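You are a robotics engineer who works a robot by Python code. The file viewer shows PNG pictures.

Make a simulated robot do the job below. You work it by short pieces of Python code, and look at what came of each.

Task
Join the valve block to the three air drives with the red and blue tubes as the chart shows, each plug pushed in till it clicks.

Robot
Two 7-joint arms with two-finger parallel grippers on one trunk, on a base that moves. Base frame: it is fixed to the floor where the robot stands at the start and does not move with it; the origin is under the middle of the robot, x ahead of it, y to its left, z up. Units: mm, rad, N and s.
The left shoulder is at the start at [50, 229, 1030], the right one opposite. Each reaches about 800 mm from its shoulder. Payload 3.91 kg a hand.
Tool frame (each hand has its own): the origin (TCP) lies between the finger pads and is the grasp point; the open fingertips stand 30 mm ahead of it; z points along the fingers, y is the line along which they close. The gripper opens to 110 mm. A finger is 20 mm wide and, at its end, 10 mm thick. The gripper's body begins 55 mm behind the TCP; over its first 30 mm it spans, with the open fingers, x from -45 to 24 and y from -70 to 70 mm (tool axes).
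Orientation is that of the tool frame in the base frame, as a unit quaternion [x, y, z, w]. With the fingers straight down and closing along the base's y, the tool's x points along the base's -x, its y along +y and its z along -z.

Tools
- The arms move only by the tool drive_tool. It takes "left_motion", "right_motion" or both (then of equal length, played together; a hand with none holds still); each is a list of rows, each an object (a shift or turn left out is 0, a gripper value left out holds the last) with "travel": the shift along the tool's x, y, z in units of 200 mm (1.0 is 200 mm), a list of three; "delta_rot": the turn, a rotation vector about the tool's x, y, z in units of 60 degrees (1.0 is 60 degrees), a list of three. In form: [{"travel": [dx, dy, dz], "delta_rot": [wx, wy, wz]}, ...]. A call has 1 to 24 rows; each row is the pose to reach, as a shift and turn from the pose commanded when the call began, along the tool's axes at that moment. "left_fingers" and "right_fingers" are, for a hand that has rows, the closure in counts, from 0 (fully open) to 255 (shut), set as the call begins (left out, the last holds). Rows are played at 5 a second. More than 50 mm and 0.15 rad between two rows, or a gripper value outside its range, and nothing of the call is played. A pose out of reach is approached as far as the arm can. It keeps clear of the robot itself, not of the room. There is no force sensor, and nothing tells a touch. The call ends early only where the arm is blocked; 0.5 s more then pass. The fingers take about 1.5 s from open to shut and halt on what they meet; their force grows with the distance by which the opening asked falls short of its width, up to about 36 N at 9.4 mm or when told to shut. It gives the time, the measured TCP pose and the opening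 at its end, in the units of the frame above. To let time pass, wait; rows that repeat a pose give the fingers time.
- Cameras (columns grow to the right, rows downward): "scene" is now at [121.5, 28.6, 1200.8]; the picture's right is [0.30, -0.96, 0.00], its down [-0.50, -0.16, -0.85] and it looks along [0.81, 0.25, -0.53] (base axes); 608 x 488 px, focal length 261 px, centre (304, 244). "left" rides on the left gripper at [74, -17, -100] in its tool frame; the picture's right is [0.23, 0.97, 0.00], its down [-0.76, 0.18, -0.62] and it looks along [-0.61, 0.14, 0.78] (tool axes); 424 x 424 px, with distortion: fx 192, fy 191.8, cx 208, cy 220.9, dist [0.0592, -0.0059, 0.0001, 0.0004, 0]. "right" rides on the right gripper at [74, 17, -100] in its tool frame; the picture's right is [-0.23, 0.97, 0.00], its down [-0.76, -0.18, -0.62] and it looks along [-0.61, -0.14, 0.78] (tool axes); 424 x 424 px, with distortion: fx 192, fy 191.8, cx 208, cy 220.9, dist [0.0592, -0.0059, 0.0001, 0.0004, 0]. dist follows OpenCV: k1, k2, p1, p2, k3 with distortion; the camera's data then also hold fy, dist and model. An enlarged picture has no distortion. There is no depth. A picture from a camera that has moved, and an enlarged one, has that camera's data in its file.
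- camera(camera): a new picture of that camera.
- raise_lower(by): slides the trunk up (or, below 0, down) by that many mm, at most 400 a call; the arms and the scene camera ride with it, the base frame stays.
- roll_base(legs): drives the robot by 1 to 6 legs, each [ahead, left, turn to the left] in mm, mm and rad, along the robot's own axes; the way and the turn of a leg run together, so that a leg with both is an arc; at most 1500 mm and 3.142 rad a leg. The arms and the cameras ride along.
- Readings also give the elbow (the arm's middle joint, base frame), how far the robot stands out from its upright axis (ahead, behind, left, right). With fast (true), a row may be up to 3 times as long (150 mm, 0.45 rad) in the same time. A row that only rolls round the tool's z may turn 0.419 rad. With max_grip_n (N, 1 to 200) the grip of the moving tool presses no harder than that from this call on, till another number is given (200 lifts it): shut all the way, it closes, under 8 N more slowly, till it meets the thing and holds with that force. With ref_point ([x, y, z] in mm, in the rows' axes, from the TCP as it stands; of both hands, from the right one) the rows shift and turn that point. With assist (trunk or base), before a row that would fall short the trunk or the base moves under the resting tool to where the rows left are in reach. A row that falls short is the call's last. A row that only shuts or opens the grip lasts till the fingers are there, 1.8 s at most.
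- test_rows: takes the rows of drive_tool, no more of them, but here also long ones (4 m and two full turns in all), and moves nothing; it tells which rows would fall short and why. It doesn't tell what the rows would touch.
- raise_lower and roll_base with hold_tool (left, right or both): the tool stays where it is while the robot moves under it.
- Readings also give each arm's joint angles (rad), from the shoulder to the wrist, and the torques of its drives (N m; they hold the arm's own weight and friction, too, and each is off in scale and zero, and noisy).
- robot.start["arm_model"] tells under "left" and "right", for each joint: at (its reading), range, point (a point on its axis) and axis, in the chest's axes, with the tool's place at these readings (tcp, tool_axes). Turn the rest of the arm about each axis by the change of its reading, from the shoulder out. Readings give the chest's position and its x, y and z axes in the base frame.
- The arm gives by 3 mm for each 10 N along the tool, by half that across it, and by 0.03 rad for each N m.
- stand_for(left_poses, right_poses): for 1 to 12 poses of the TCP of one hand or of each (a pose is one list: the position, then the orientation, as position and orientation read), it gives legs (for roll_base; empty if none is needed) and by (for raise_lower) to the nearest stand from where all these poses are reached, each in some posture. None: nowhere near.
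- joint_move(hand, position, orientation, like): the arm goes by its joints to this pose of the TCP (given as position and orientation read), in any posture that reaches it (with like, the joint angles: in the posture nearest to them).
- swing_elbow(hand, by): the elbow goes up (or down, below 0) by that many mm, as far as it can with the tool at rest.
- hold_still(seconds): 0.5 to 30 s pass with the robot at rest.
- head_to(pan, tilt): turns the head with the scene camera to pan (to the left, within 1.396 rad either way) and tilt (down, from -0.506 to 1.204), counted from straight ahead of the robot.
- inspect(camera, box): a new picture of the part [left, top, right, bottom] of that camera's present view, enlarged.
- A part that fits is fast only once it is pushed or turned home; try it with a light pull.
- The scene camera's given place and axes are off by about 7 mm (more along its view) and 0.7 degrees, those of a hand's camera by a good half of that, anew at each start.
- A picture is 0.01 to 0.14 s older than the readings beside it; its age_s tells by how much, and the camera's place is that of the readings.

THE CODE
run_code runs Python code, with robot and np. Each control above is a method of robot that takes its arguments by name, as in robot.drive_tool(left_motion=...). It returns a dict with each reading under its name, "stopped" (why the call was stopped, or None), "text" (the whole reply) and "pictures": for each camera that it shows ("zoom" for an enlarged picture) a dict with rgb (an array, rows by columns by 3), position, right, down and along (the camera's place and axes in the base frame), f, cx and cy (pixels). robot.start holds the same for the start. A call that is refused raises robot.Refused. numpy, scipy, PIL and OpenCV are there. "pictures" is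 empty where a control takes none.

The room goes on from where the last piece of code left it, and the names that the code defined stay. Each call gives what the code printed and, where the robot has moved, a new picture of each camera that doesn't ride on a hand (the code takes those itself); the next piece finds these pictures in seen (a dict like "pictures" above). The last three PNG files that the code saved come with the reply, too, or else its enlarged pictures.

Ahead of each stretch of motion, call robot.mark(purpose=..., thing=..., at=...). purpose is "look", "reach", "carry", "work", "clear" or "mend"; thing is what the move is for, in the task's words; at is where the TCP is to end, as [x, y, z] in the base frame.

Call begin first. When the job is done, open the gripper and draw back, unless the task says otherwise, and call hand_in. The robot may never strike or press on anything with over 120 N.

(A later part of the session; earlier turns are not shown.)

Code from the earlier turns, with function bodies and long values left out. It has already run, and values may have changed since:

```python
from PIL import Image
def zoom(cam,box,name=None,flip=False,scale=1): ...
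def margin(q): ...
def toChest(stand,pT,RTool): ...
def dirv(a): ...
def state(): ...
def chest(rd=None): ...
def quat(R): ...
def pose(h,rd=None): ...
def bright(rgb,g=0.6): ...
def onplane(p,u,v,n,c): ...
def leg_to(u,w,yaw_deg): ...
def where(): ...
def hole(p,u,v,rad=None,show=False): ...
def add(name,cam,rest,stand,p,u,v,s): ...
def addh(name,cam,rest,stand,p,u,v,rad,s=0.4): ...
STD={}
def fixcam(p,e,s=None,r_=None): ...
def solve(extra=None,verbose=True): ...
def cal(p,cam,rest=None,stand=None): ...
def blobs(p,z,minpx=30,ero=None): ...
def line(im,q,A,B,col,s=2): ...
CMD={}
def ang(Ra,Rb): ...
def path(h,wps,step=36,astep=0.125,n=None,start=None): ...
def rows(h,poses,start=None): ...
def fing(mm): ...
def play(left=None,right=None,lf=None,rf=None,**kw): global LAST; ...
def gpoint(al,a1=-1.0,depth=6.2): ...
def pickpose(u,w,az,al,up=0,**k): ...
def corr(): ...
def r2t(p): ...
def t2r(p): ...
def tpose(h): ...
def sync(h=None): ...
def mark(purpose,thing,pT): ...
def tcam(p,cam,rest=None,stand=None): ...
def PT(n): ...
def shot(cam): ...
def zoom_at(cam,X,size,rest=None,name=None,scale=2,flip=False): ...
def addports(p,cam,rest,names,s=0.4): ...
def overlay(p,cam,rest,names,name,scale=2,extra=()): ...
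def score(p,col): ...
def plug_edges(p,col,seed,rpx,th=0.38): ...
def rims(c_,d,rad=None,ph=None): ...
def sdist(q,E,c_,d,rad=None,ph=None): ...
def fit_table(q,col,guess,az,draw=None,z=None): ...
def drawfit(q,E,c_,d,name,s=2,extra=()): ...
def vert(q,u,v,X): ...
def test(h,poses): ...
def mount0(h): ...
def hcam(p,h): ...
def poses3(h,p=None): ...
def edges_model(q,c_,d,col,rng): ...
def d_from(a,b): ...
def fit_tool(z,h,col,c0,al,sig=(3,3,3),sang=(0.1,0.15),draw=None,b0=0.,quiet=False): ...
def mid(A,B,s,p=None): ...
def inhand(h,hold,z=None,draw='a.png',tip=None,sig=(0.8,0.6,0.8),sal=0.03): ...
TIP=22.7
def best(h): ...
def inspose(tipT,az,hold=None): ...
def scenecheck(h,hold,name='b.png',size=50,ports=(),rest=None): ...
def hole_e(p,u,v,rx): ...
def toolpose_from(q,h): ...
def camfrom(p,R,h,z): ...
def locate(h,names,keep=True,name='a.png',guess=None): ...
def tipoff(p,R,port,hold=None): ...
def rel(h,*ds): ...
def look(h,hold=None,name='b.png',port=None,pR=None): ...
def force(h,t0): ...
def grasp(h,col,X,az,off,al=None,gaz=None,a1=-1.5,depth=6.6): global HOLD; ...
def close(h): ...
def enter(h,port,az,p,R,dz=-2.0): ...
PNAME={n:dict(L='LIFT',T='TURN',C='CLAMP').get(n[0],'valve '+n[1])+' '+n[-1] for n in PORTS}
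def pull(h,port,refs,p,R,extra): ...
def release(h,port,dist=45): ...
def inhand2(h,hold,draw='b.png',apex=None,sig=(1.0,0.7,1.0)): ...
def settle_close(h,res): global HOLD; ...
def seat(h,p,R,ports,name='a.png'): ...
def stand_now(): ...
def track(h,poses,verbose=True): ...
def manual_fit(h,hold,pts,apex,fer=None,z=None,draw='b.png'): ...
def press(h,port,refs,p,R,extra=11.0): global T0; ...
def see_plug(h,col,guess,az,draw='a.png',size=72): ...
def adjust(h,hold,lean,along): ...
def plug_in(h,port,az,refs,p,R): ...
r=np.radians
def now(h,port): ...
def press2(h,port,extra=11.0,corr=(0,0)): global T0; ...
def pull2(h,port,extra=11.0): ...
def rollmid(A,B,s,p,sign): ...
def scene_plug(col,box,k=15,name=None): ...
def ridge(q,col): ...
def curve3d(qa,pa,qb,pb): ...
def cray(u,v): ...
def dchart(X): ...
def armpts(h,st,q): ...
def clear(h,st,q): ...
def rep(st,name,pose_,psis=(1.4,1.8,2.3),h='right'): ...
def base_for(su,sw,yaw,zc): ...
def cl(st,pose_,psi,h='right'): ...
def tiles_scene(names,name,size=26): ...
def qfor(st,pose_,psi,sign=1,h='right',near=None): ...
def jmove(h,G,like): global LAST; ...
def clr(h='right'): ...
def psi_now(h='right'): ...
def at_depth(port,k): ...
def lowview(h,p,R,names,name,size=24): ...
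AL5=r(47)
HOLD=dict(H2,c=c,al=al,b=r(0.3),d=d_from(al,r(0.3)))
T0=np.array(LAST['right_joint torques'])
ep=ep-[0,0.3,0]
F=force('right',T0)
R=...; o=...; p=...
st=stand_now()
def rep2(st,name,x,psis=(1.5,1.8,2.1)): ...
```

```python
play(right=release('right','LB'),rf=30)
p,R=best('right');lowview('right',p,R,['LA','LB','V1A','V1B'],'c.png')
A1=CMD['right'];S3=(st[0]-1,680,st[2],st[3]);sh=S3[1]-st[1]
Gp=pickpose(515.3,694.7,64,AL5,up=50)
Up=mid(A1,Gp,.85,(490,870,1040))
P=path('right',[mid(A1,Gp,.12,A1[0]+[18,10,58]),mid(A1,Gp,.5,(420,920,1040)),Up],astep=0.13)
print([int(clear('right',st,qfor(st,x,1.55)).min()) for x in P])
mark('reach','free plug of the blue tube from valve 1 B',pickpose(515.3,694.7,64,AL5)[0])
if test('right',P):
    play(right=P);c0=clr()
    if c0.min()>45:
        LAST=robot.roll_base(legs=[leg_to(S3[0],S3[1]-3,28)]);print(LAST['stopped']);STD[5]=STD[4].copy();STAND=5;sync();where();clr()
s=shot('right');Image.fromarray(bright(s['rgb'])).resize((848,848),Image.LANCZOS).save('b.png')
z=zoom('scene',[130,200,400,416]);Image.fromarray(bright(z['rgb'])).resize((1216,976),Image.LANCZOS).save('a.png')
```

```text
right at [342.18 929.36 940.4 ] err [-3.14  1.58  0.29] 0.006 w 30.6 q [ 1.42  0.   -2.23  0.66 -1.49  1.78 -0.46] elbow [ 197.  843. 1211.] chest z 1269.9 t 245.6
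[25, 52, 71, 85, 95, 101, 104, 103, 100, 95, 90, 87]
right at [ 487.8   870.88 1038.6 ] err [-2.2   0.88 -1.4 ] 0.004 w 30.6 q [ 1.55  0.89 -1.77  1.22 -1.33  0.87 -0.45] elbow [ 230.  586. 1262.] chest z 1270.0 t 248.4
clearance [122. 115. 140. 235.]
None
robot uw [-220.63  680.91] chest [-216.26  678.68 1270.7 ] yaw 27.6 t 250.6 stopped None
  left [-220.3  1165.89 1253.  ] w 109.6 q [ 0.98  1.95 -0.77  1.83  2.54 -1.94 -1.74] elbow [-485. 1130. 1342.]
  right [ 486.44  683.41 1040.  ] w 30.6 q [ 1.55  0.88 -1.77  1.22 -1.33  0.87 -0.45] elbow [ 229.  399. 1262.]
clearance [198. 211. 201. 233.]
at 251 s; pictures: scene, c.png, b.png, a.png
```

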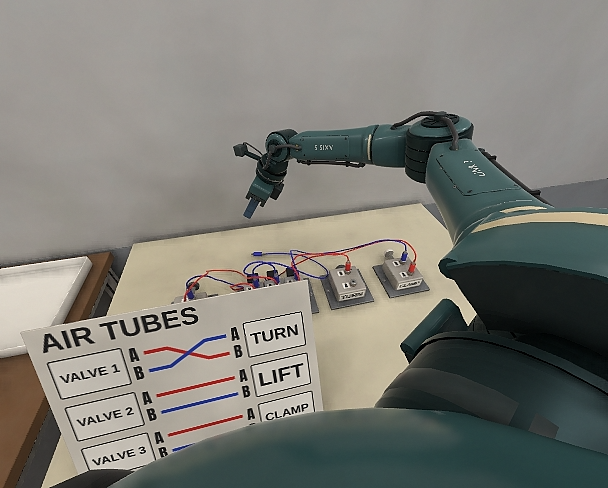

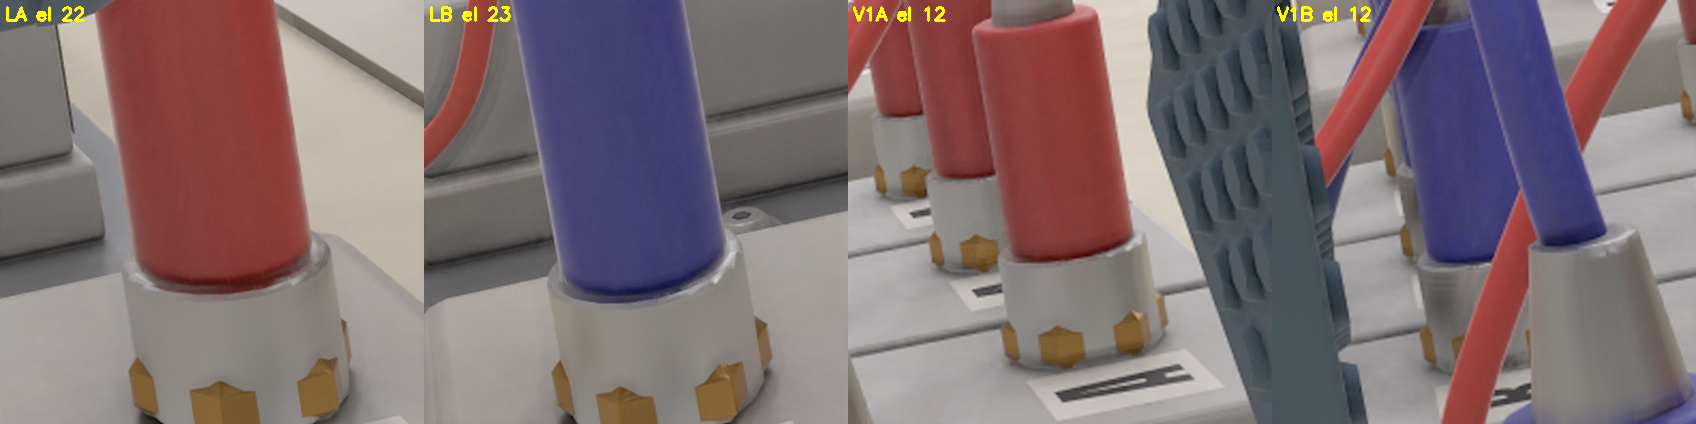

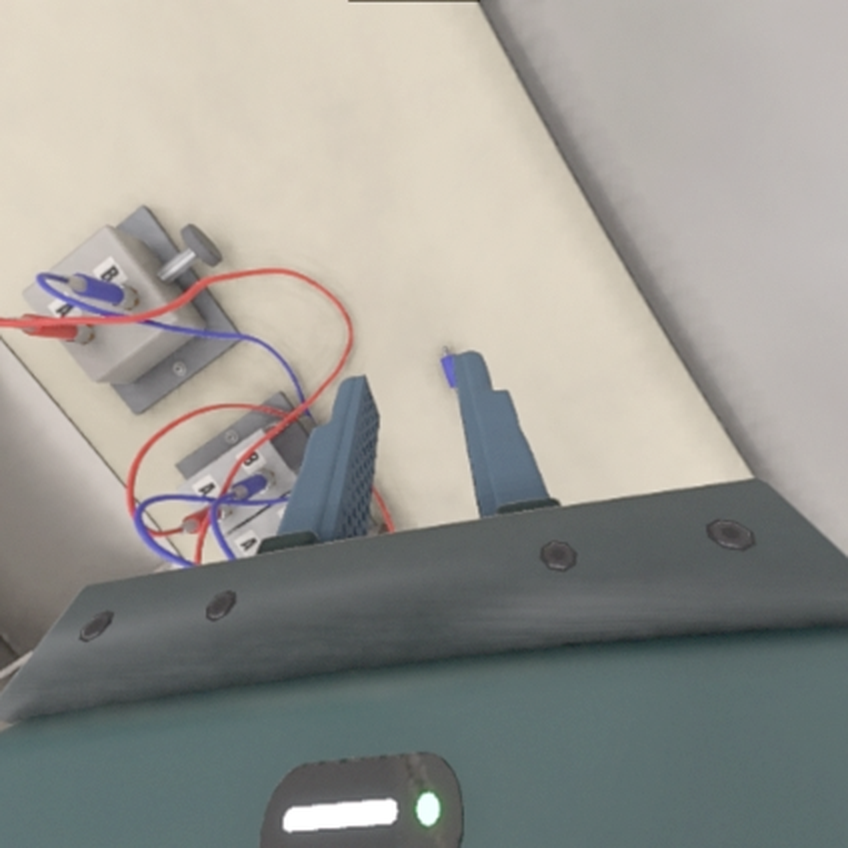

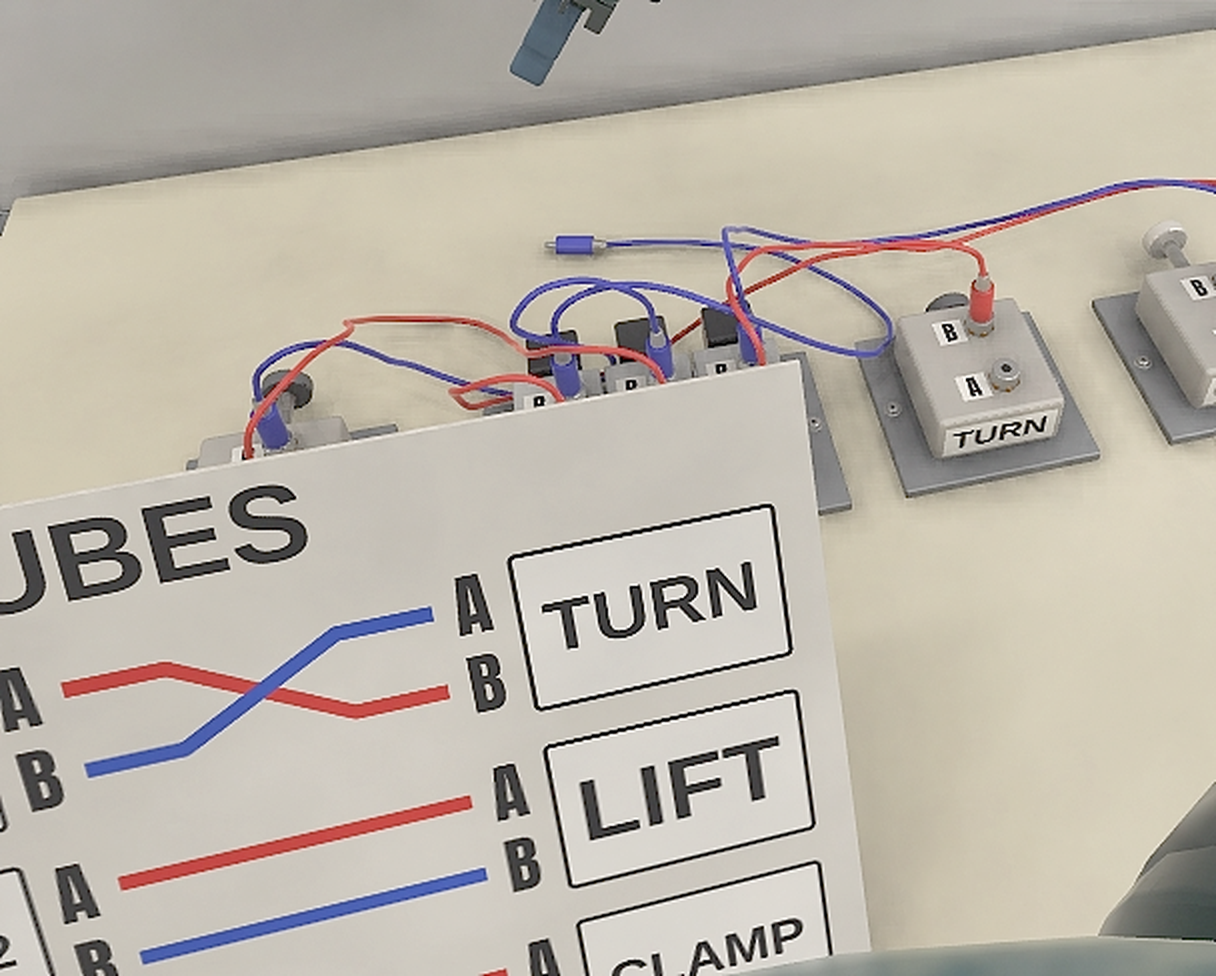

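```python
st=stand_now();Gp=pickpose(515.3,694.7,65,AL5,up=40)
P=path('right',[Gp],step=32)
print([int(clear('right',st,qfor(st,x,1.55)).min()) for x in P+[pickpose(515.3,694.7,65,AL5)]])
if test('right',P+[pickpose(515.3,694.7,65,AL5)]): play(right=P);clr()
X,az,off=see_plug('right','blue',(515.3,694.7),76)
s=shot('right');Image.fromarray(bright(s['rgb'])).resize((848,848),Image.LANCZOS).save('b.png')
```

```text
[183, 172, 161, 149, 129, 118, 83]
right at [510.68 681.96 892.  ] err [1.36 0.08 1.69] 0.004 w 30.6 q [ 1.08  0.72 -1.47  0.79 -0.98  0.61 -1.04] elbow [ 216.  436. 1157.] chest z 1270.3 t 252.9
clearance [132. 122. 134. 233.]
in tool c [-31.84  -0.23  54.64] lean 50.5 side -11.8 tip [-14.7   -4.88  68.77] n 220 med|e| 0.32 bias 0.11
plug at [516.51 694.54 829.69] -> [516.47 694.8  828.2 ] az 76.7 pitch 3.3
at 253 s; pictures: scene, a.png, b.png
```

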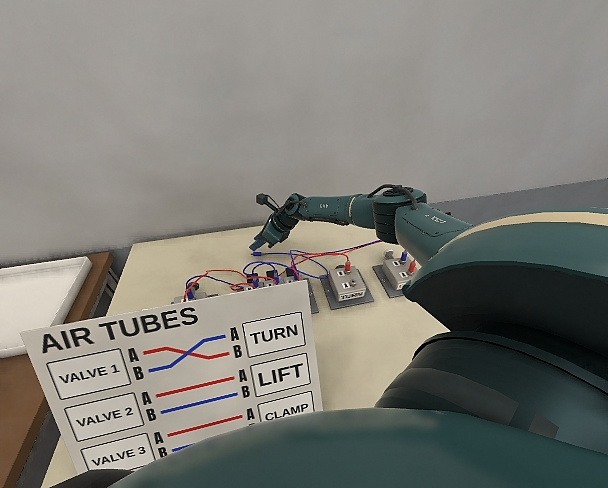

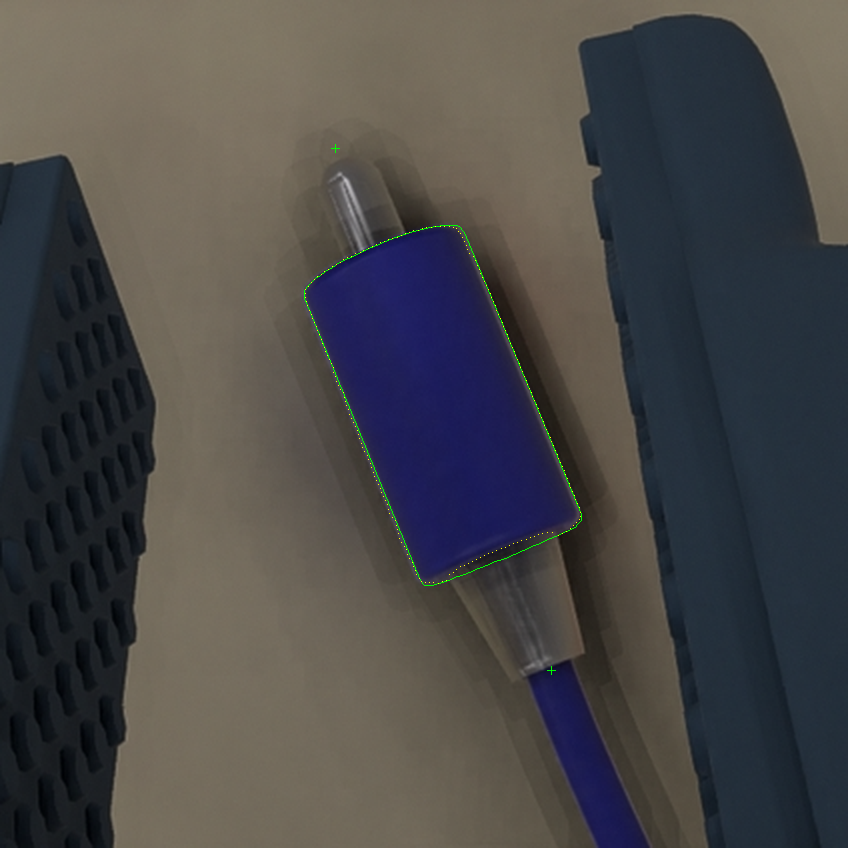

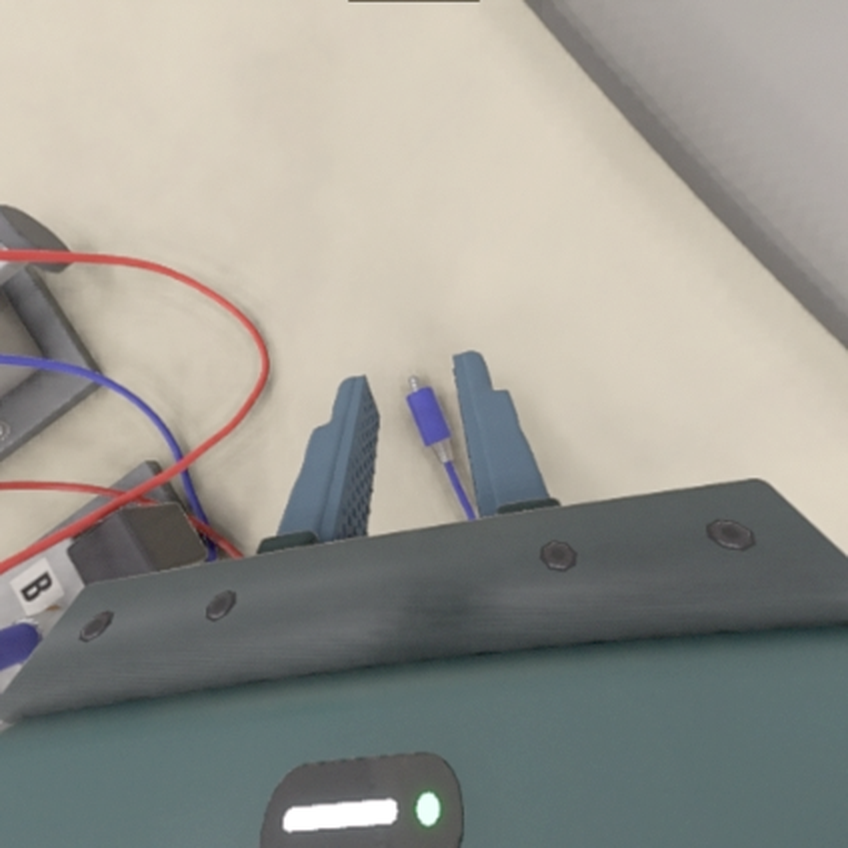

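```python
res=grasp('right','blue',X,az,off,al=AL5,gaz=66,a1=-2.6,depth=6.3);clr()
```

```text
right at [509.86 680.95 849.2 ] err [ 1.57  0.42 -0.92] 0.005 w 30.6 q [ 0.99  0.59 -1.36  0.56 -0.91  0.66 -1.25] elbow [ 208.  467. 1128.] chest z 1270.3 t 254.0
in tool c [-2.99  1.22 26.49] lean 47.1 side -10.4 tip [13.35 -2.87 41.7 ] n 136 med|e| 0.20 bias -0.01
depth 7.3 a1 -2.7
clearance [ 97.  82. 103. 244.]
at 254 s; pictures: scene, a.png
```

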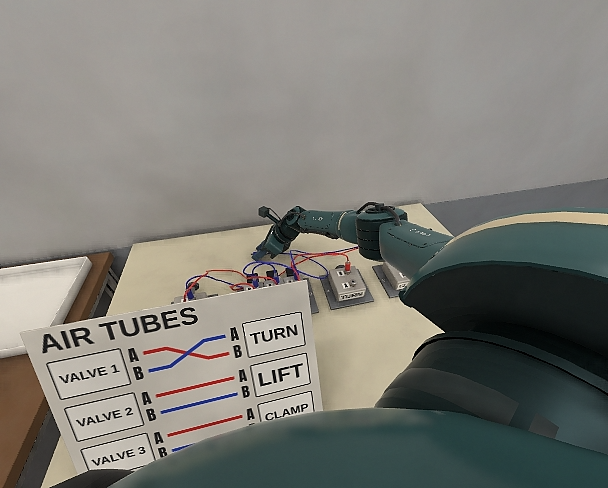

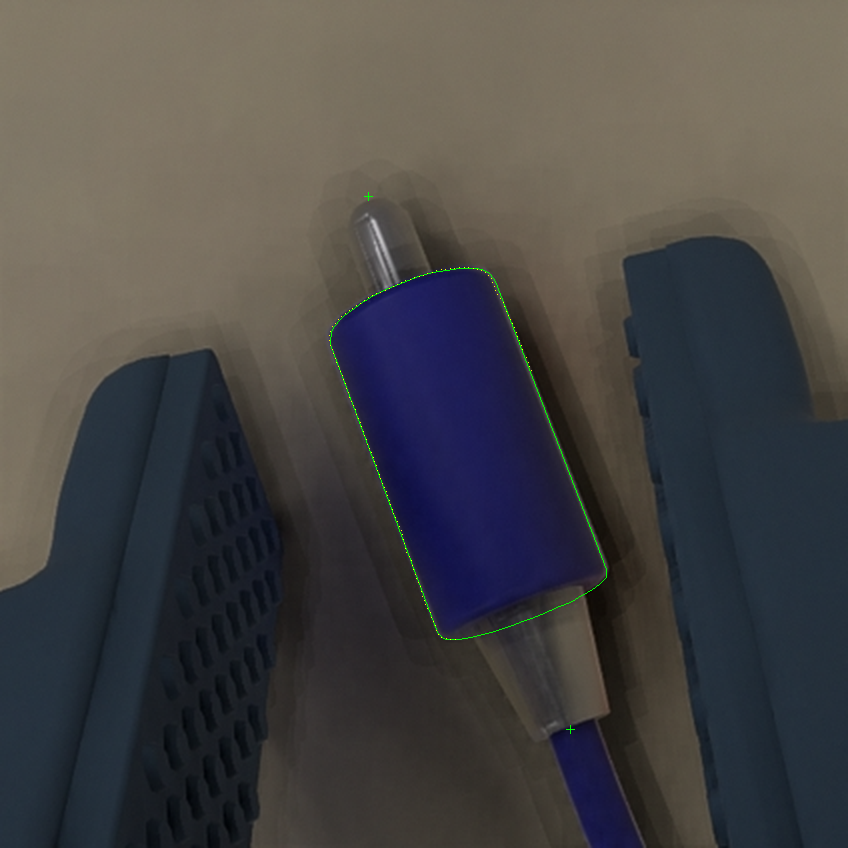

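```python
res=(res[0],gpoint(AL5,-2.7,7.3)+[0,0.4,0])
settle_close('right',res)
H2=inhand('right',HOLD)
HOLD=dict(H2,al=AL5,b=0.,d=d_from(AL5,0));st=stand_now()
A=CMD['right'];azi=62
G=inspose(PT('TA')+[0,0,12],azi);G1=inspose(PT('TA')+[2,6,60],azi)
W=[(A[0]+[-4,-8,35],A[1]),rollmid(A,G,.15,(498,630,935),1),rollmid(A,G,.5,(478,550,990),1),rollmid(A,G,.85,(420,485,1010),1),rollmid(A,G,1.,(345,462,1008),1),G1,G]
P=path('right',W,astep=0.135);print(len(P),[ (x[0]+x[1]@[74,17,-100]).round() for x in P[::4]]);print(test('right',W));o=track('right',P[::3]+P[-1:])
print([int(clear('right',st,qfor(st,x,1.6)).min()) for x in P[::2]])
```

```text
right at [509.87 681.05 849.3 ] err [ 1.59  0.52 -0.82] 0.005 w 13.0 q [ 0.99  0.59 -1.36  0.56 -0.91  0.66 -1.25] elbow [ 207.  468. 1125.] chest z 1270.3 t 255.1
in hand c [-2.71  0.02 26.7 ] lean 47.2 side 0.0 tip [13.94  0.04 42.12] n 87 med 0.34 depth 7.4 a1 -3.1
29 [array([516., 657., 991.]), array([ 531.,  587., 1047.]), array([ 533.,  513., 1057.]), array([ 512.,  449., 1050.]), array([ 465.,  400., 1037.]), array([ 395.,  370., 1027.]), array([ 282.,  361., 1022.]), array([218., 334., 944.])]
right hand would fall short: row 5, 6, 7 (row 5: joint 3, 7 at its end (1 is at the shoulder); short by 11.0 mm and 0.908 rad; another posture of the arm reaches the last pose; with assist the robot looks for a place from which the rows are in reach)
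False
[506. 677. 868.] [ 1.02  0.66 -1.4   0.7  -0.95  0.63 -1.16] psi 1.6 
[500. 643. 924.] [ 1.04  0.88 -1.36  1.   -1.1   0.65 -0.63] psi 1.6 
[494. 610. 952.] [ 1.03  1.01 -1.31  1.12 -1.12  0.68 -0.2 ] psi 1.6 
[488. 580. 974.] [ 1.01  1.11 -1.26  1.2  -1.11  0.71  0.2 ] psi 1.6 
[479. 553. 989.] [ 0.95  1.19 -1.18  1.28 -1.11  0.73  0.6 ] psi 1.6 
[466. 528. 999.] [ 1.02  1.3  -1.31  1.35 -0.98  0.69  0.93] psi 1.7 
[ 446.  505. 1007.] [ 1.17  1.41 -1.52  1.44 -0.86  0.64  1.26] psi 1.8 
[ 417.  483. 1010.] [ 0.52  1.51 -0.88  1.56 -0.89  0.62  1.66] psi 1.8 
[ 352.  464. 1008.] [ 0.4   1.75 -1.    1.8  -0.45  0.41  1.71] psi 2.1 
[291. 436. 947.] [ 0.23  1.79 -1.16  1.86  0.35  0.35  0.85] psi 2.4 
[291. 435. 930.] [ 0.23  1.74 -1.18  1.82  0.37  0.35  0.8 ] psi 2.4 
[104, 155, 179, 195, 207, 216, 224, 231, 238, 235, 228, 214, 190, 183, 199]
at 255 s; pictures: scene, a.png
```

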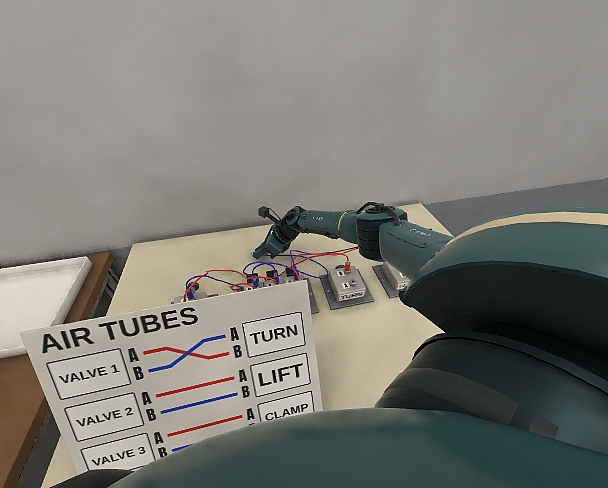

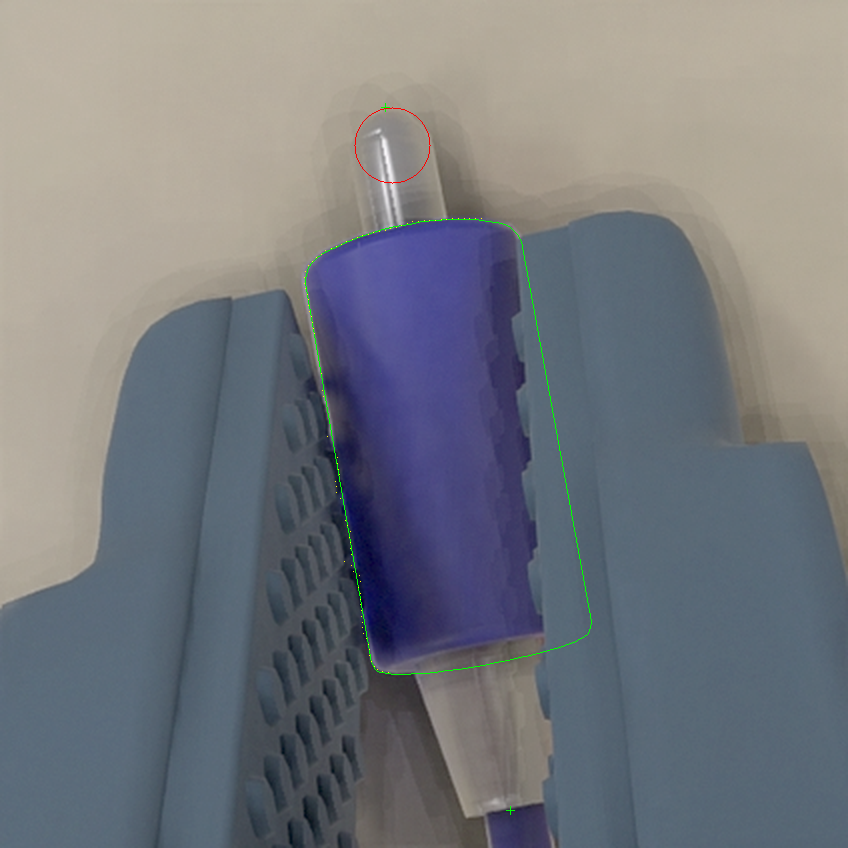

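```python
def tst(W):
    t=robot.test_rows(right_motion=rows('right',W))['text'];return 'ok' if 'every row is in reach' in t else t[28:150]
for azi in(55,62,70,80,90):
  for zc in(1005,980):
    G=inspose(PT('TA')+[0,0,12],azi);G1=inspose(PT('TA')+[2,6,45],azi)
    W=[(A[0]+[-4,-8,35],A[1]),rollmid(A,G,.15,(498,630,935),1),rollmid(A,G,.5,(478,550,zc-15),1),rollmid(A,G,.85,(420,485,zc),1),rollmid(A,G,1.,(345,462,zc),1),G1,G]
    P=path('right',W,n=22)
    print(azi,zc,tst(P+[inspose(PT('TA')-[0,0,20],azi)]))
```

```text
55 1005  row 19, 20, 21, 22, 23 (row 19: joint 3, 7 at its end (1 is at the shoulder); short by 5.0 mm and 0.75 rad; another postu
55 980  row 19, 20, 21, 22, 23 (row 19: joint 3, 7 at its end (1 is at the shoulder); short by 4.0 mm and 0.908 rad; another post
62 1005  row 20, 21, 22, 23 (row 20: joint 3, 7 at its end (1 is at the shoulder); short by 6.0 mm and 0.908 rad; another posture 
62 980  row 20, 21, 22, 23 (row 20: joint 3, 7 at its end (1 is at the shoulder); short by 6.0 mm and 0.995 rad; another posture 
70 1005 ok
70 980 ok
80 1005 ok
80 980 ok
90 1005 ok
90 980 ok
at 255 s; pictures: scene
```

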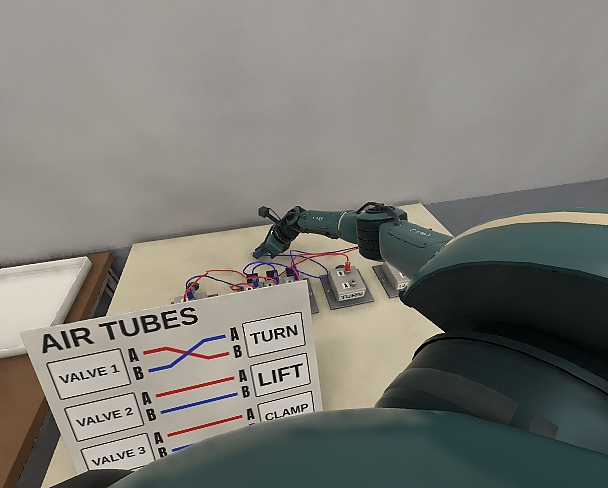

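```python
azi=74;zc=1000
G=inspose(PT('TA')+[0,0,12],azi);G1=inspose(PT('TA')+[2,6,50],azi)
W=[(A[0]+[-4,-8,35],A[1]),rollmid(A,G,.15,(498,630,935),1),rollmid(A,G,.5,(478,550,zc-15),1),rollmid(A,G,.85,(420,485,zc),1),rollmid(A,G,1.,(345,462,zc),1),G1,G]
P=path('right',W,astep=0.135);print(len(P),tst(W))
mark('carry','plug of the blue tube to '+PNAME['TA'],G[0])
n1=int(np.argmin([abs(x[0][0]-385) for x in P]))+1
play(right=P[:n1]);clr()
z=zoom('scene',[200,150,430,334]);Image.fromarray(bright(z['rgb'])).resize((1216,976),Image.LANCZOS).save('a.png')
s=shot('right');Image.fromarray(bright(s['rgb'])).resize((848,848),Image.LANCZOS).save('b.png')
```

```text
28 ok
right at [ 383.03  473.66 1001.1 ] err [-1.48  0.22  1.1 ] 0.002 w 13.0 q [ 1.31  1.57 -1.76  1.56 -0.65  0.72  1.54] elbow [  98.  233. 1262.] chest z 1269.1 t 260.2
clearance [251. 349. 276. 216.]
at 260 s; pictures: scene, a.png, b.png
```

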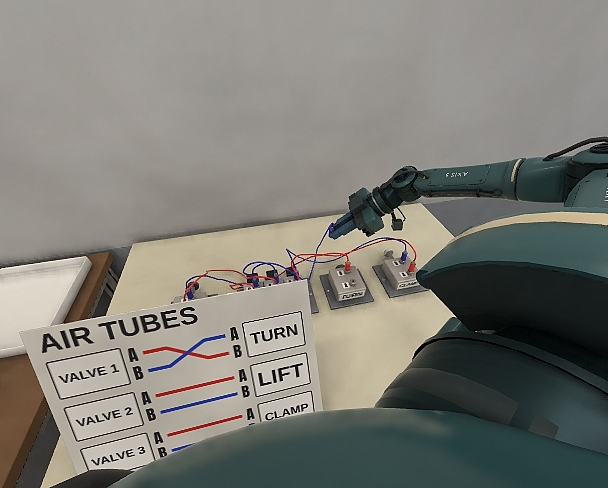

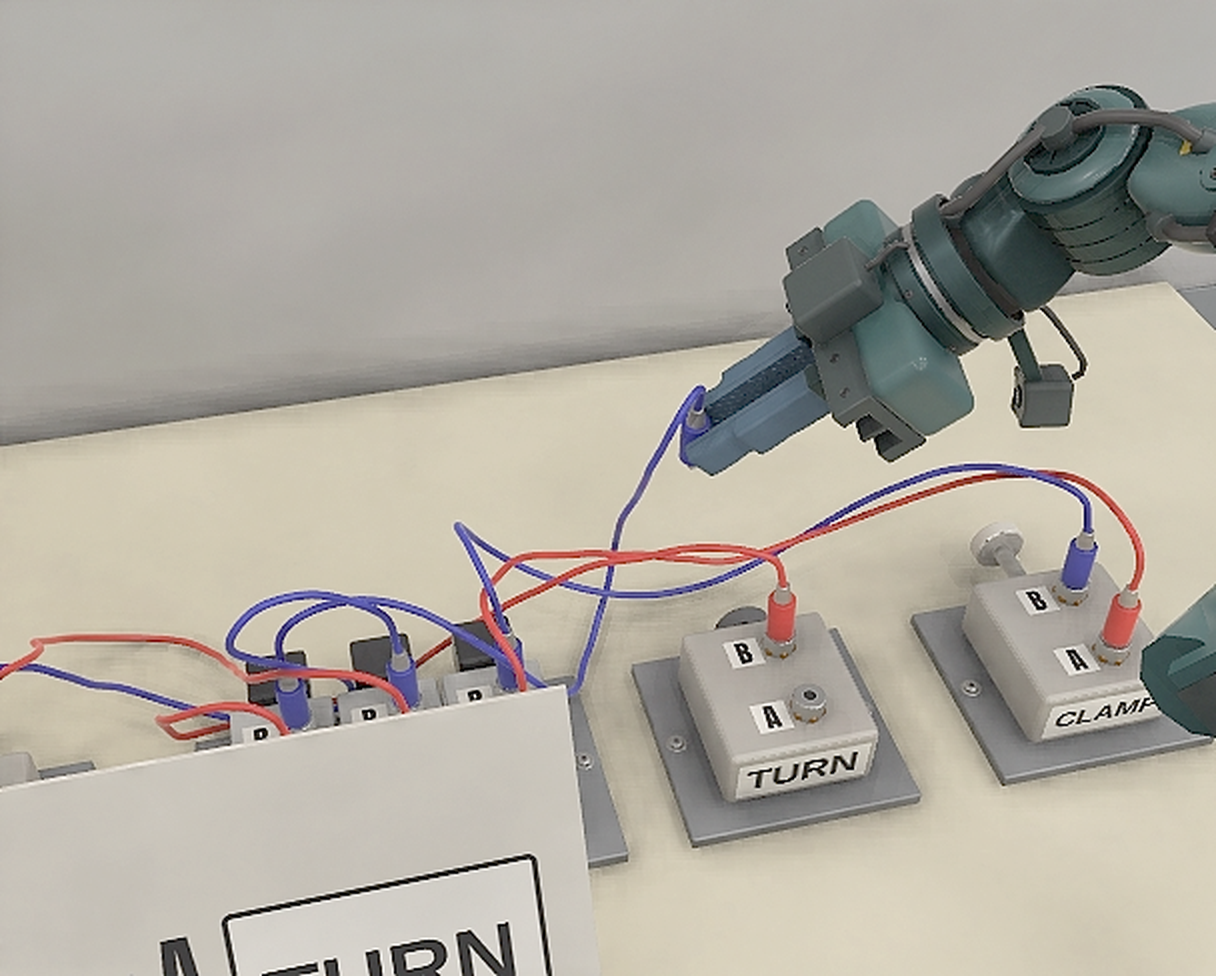

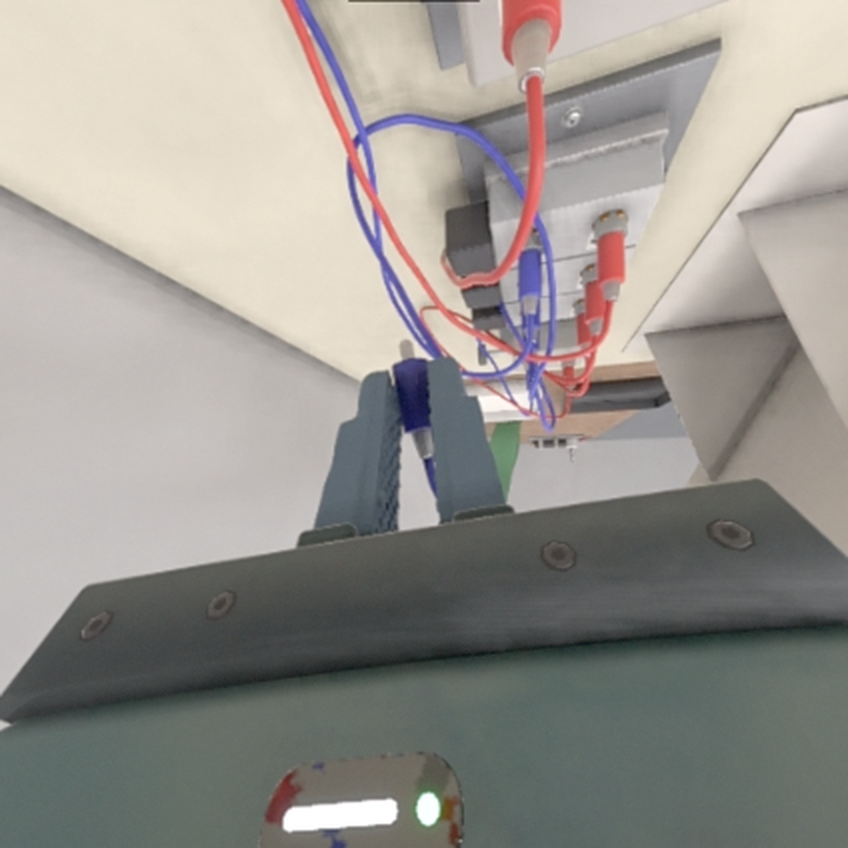

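```python
A2=CMD['right']
P=path('right',[mid(A2,G,.8,(325,455,997)),G1,G],astep=0.135,step=30);t_=tst(P+[inspose(PT('TA')-[0,0,20],azi)]);print(t_)
if t_=='ok':
    play(right=P);clr()
    s=shot('right');Image.fromarray(bright(s['rgb'])).resize((848,848),Image.LANCZOS).save('c.png')
    H2=inhand2('right',HOLD)
    p,R=locate('right',['TA']);print(tipoff(p,R,'TA'))
```

```text
ok
right at [296.4  432.79 929.2 ] err [ 1.13 -0.47 -0.45] 0.005 w 13.0 q [ 1.3   1.7  -2.07  1.68 -0.33  0.57  1.27] elbow [  58.  216. 1266.] chest z 1269.1 t 261.9
clearance [252. 376. 277. 214.]
in hand c [-2.76  0.11 26.84] lean 47.7 side -0.6 tip [14.03 -0.13 42.11] n 72 med 0.39 depth 7.2 a1 -3.2
apex [383.96 113.56] contrast 12
in hand c [-2.87  0.08 26.92] lean 45.1 side -1.0 tip [13.22 -0.32 42.93] n 74 med 0.39 depth 7.2 a1 -2.9
shift [-0.49  0.11 -0.17] [0.01 0.16 0.07] res [ 0.1 -0. ]
[ 1.15 -0.89 10.81]
at 262 s; pictures: scene, c.png, b.png, a.png
```

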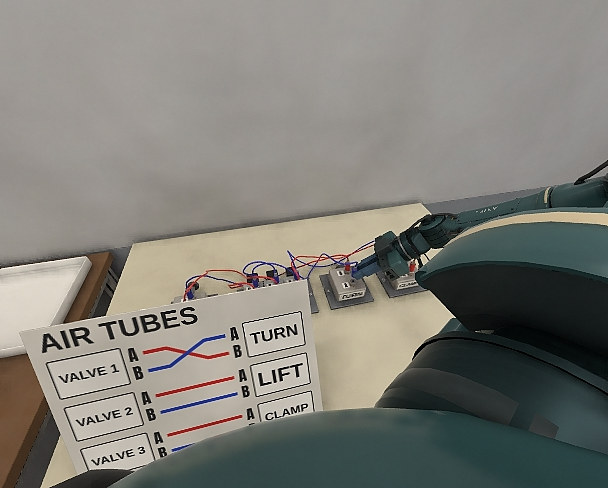

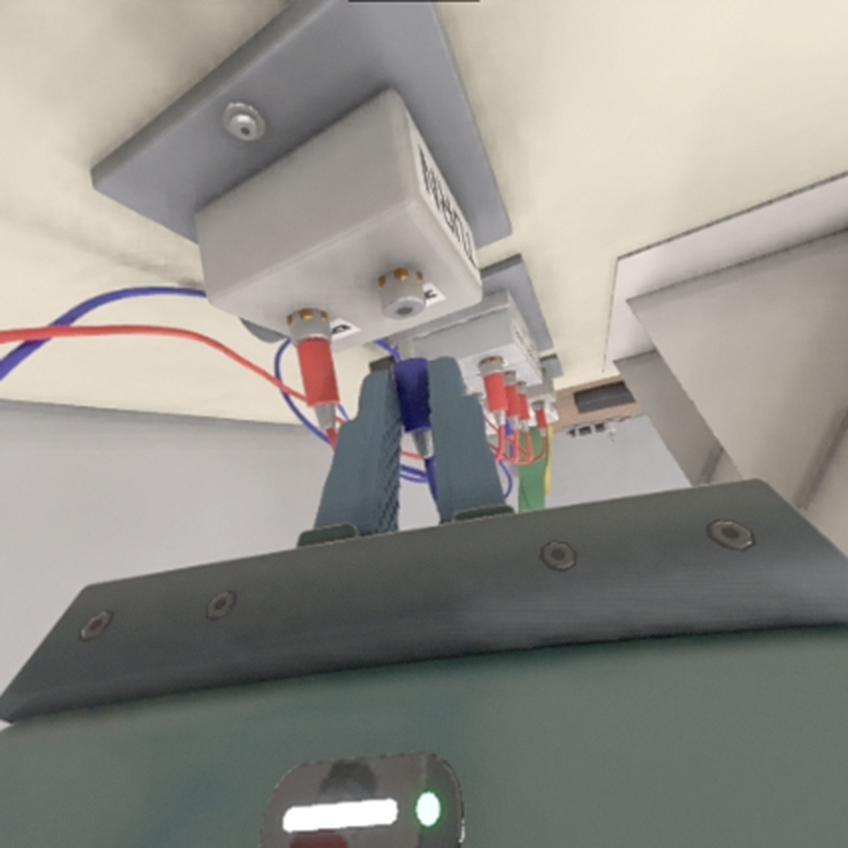

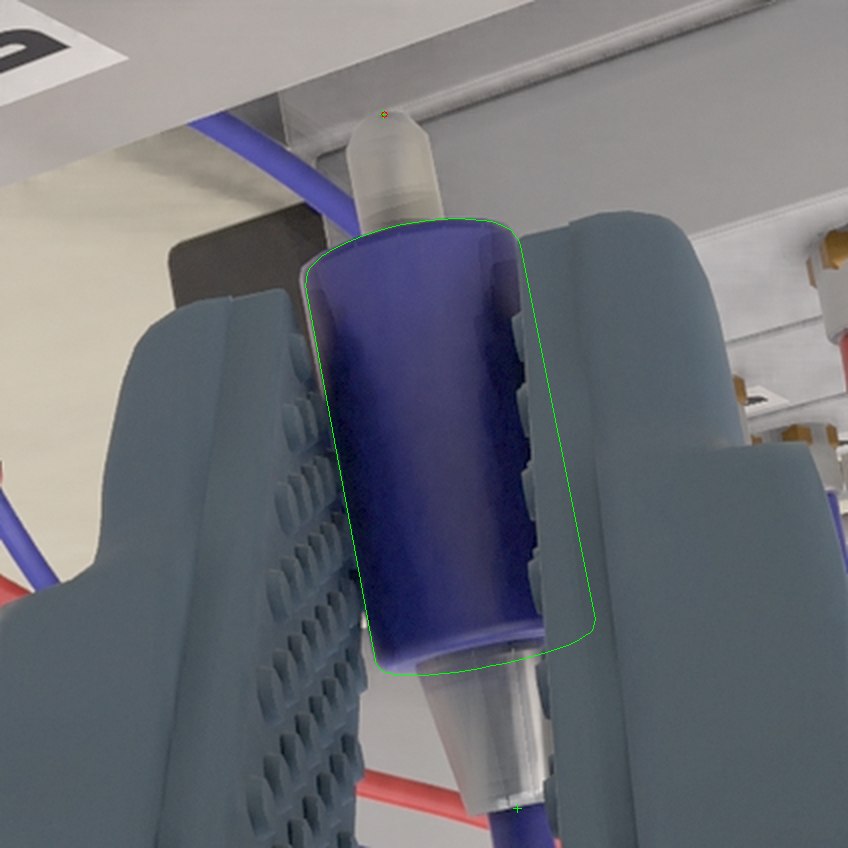

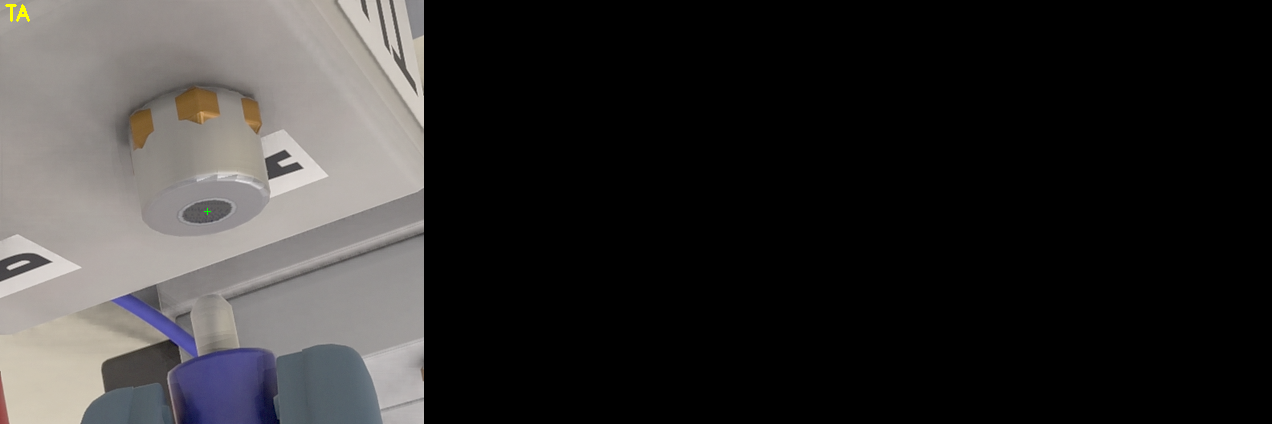

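```python
al=r(46.8);c=np.array([-3.27,-0.05,27.6]);HOLD=dict(H2,c=c,al=al,b=r(-0.8),d=d_from(al,r(-0.8)));HOLD['tip']=c+TIP*HOLD['d']
ep=p-CMD['right'][0];eR=R@CMD['right'][1].T
mark('work','plug of the blue tube into '+PNAME['TA'],inspose(PT('TA')-[0,0,10],azi)[0])
play(right=[at_depth('TA',7),at_depth('TA',2.5)]);T0=np.array(LAST['right_joint torques'])
p,R=locate('right',['TA'],keep=False,name=None);o=tipoff(p,R,'TA');print('above',o);SH=p-best('right')[0]
look('right',port='TA',pR=(p,R),name='b.png');lowview('right',p,R,['TB','V3A','V2A'],'a.png')
```

```text
right at [295.49 431.89 921.  ] err [ 1.47 -1.14 -0.56] 0.004 w 13.0 q [ 1.3   1.68 -2.09  1.67 -0.29  0.57  1.25] elbow [  64.  218. 1264.] chest z 1269.1 t 262.5
shift [-0.44  0.31  0.29] [0.12 0.11 0.07] res [0.1 0. ]
above [-0.15  0.56  3.1 ]
at 263 s; pictures: scene, b.png, a.png
```

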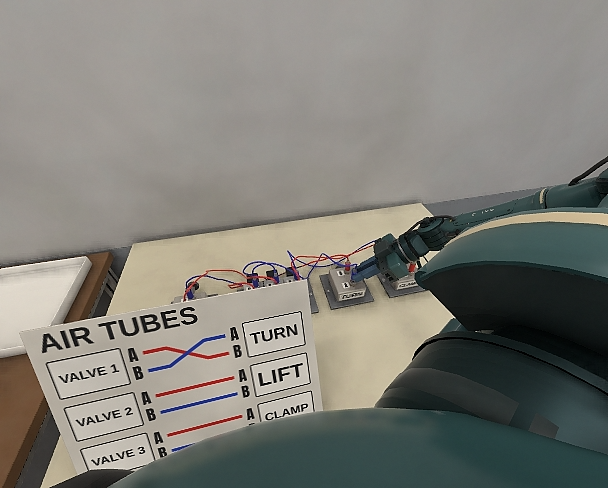

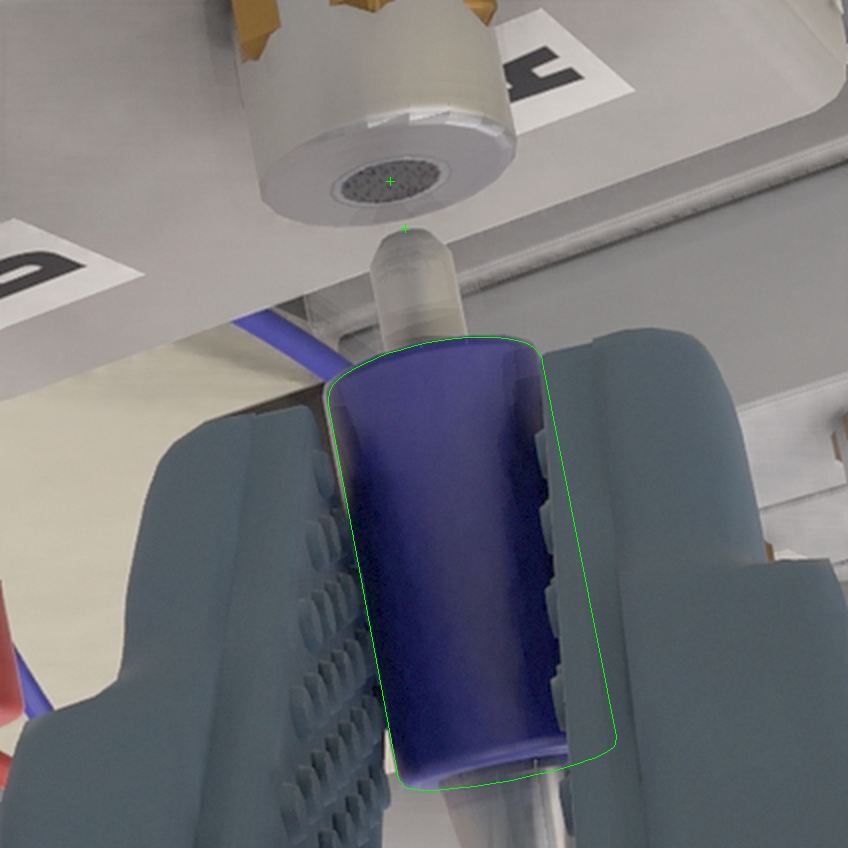

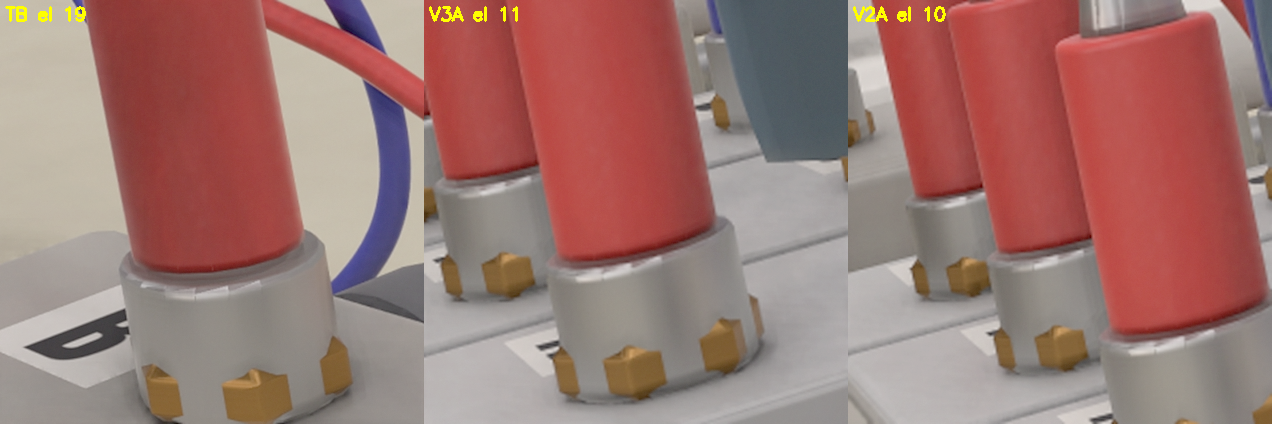

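```python
ep=ep+np.array([o[0],o[1]+0.2,0])*0.9+[0,0,o[2]-2.5]
play(right=[at_depth('TA',1.0),at_depth('TA',-3.5)])
p,R,o=now('right','TA');F=force('right',T0);print('mouth',o,'F',F);look('right',port='TA',pR=(p,R),name='c.png')
if o[2]<-1.0 and np.hypot(o[0],o[1])<1.3:
    ep=ep+np.array([o[0],o[1]+0.2,0])*0.5
    play(right=[at_depth('TA',k) for k in(-7,-12,-17,-20.5)])
    p,R,o=now('right','TA');F=force('right',T0);print('pressed',o,'F',F);look('right',port='TA',pR=(p,R),name='a.png')
```

```text
right at [294.71 432.08 915.6 ] err [ 0.55 -0.26  0.64] 0.006 w 13.0 q [ 1.3   1.66 -2.11  1.66 -0.25  0.57  1.2 ] elbow [  68.  219. 1262.] chest z 1269.2 t 263.3
mouth [-0.29  0.17 -1.63] F [0.34 0.08 3.09]
right at [294.59 431.09 907.2 ] err [ 0.29 -1.07  9.24] 0.018 w 13.0 q [ 1.29  1.63 -2.15  1.62 -0.13  0.58  1.09] elbow [  78.  222. 1262.] chest z 1269.7 t 264.3
pressed [-0.29 -0.13 -9.57] F [-0.59 -0.22 17.87]
at 264 s; pictures: scene, c.png, a.png
```

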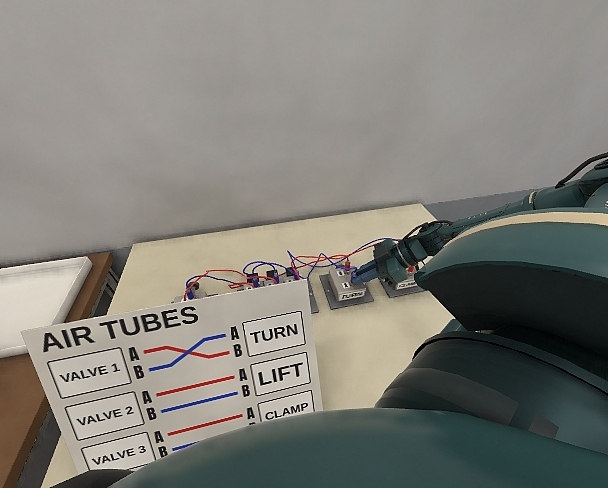

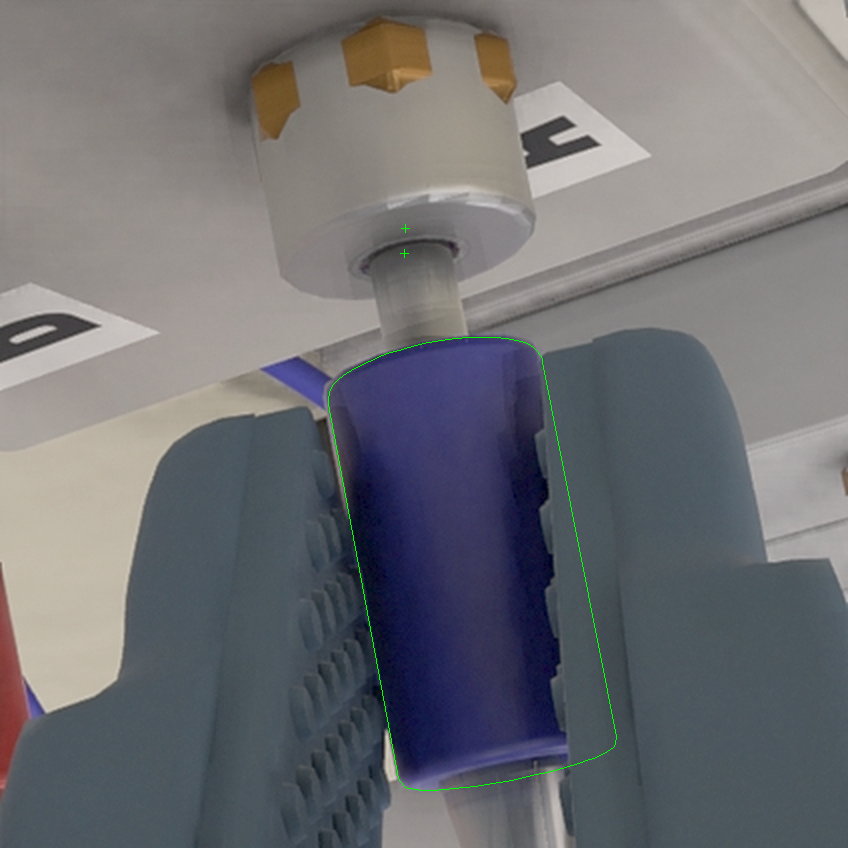

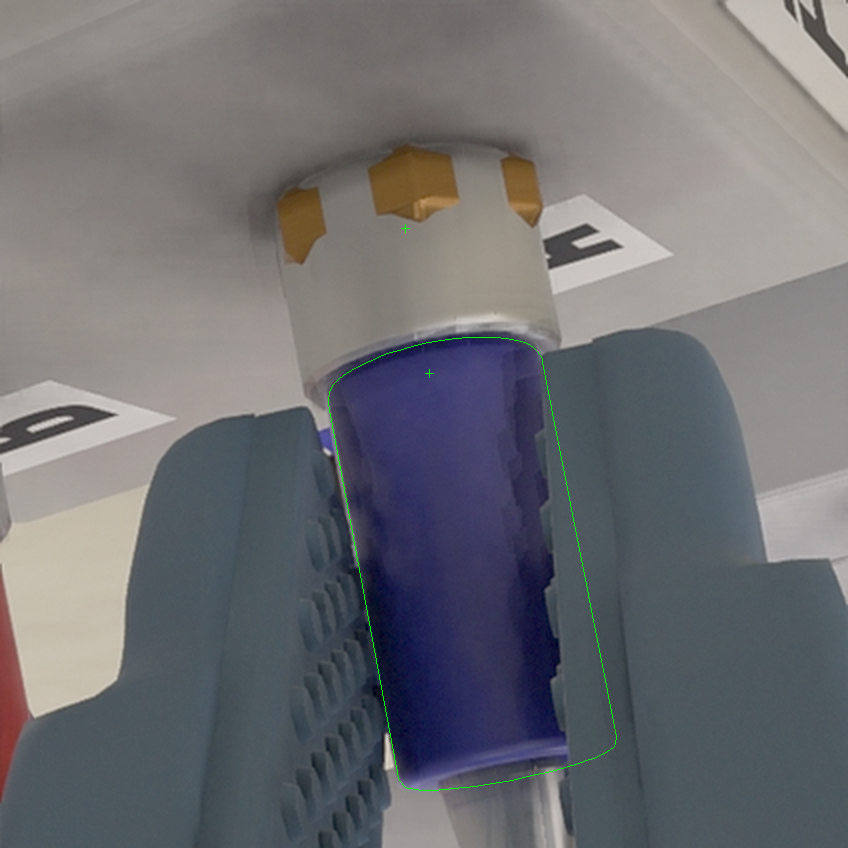

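```python
mark('work','light pull on the plug in '+PNAME['TA'],at_depth('TA',-8)[0])
play(right=[at_depth('TA',k) for k in(-13,-7.8)])
p,R,o=now('right','TA');print('pulled',o,'F',force('right',T0));look('right',port='TA',pR=(p,R),name='b.png')
lowview('right',p,R,['TB','V3A','V3B','V2B'],'a.png')
```

```text
right at [295.93 432.24 907.6 ] err [ 1.63  0.08 -3.06] 0.006 w 13.0 q [ 1.28  1.65 -2.12  1.64 -0.22  0.56  1.17] elbow [  71.  220. 1261.] chest z 1269.1 t 265.0
pulled [-0.16  0.01 -9.92] F [ 1.98  4.22 -7.05]
at 265 s; pictures: scene, b.png, a.png
```

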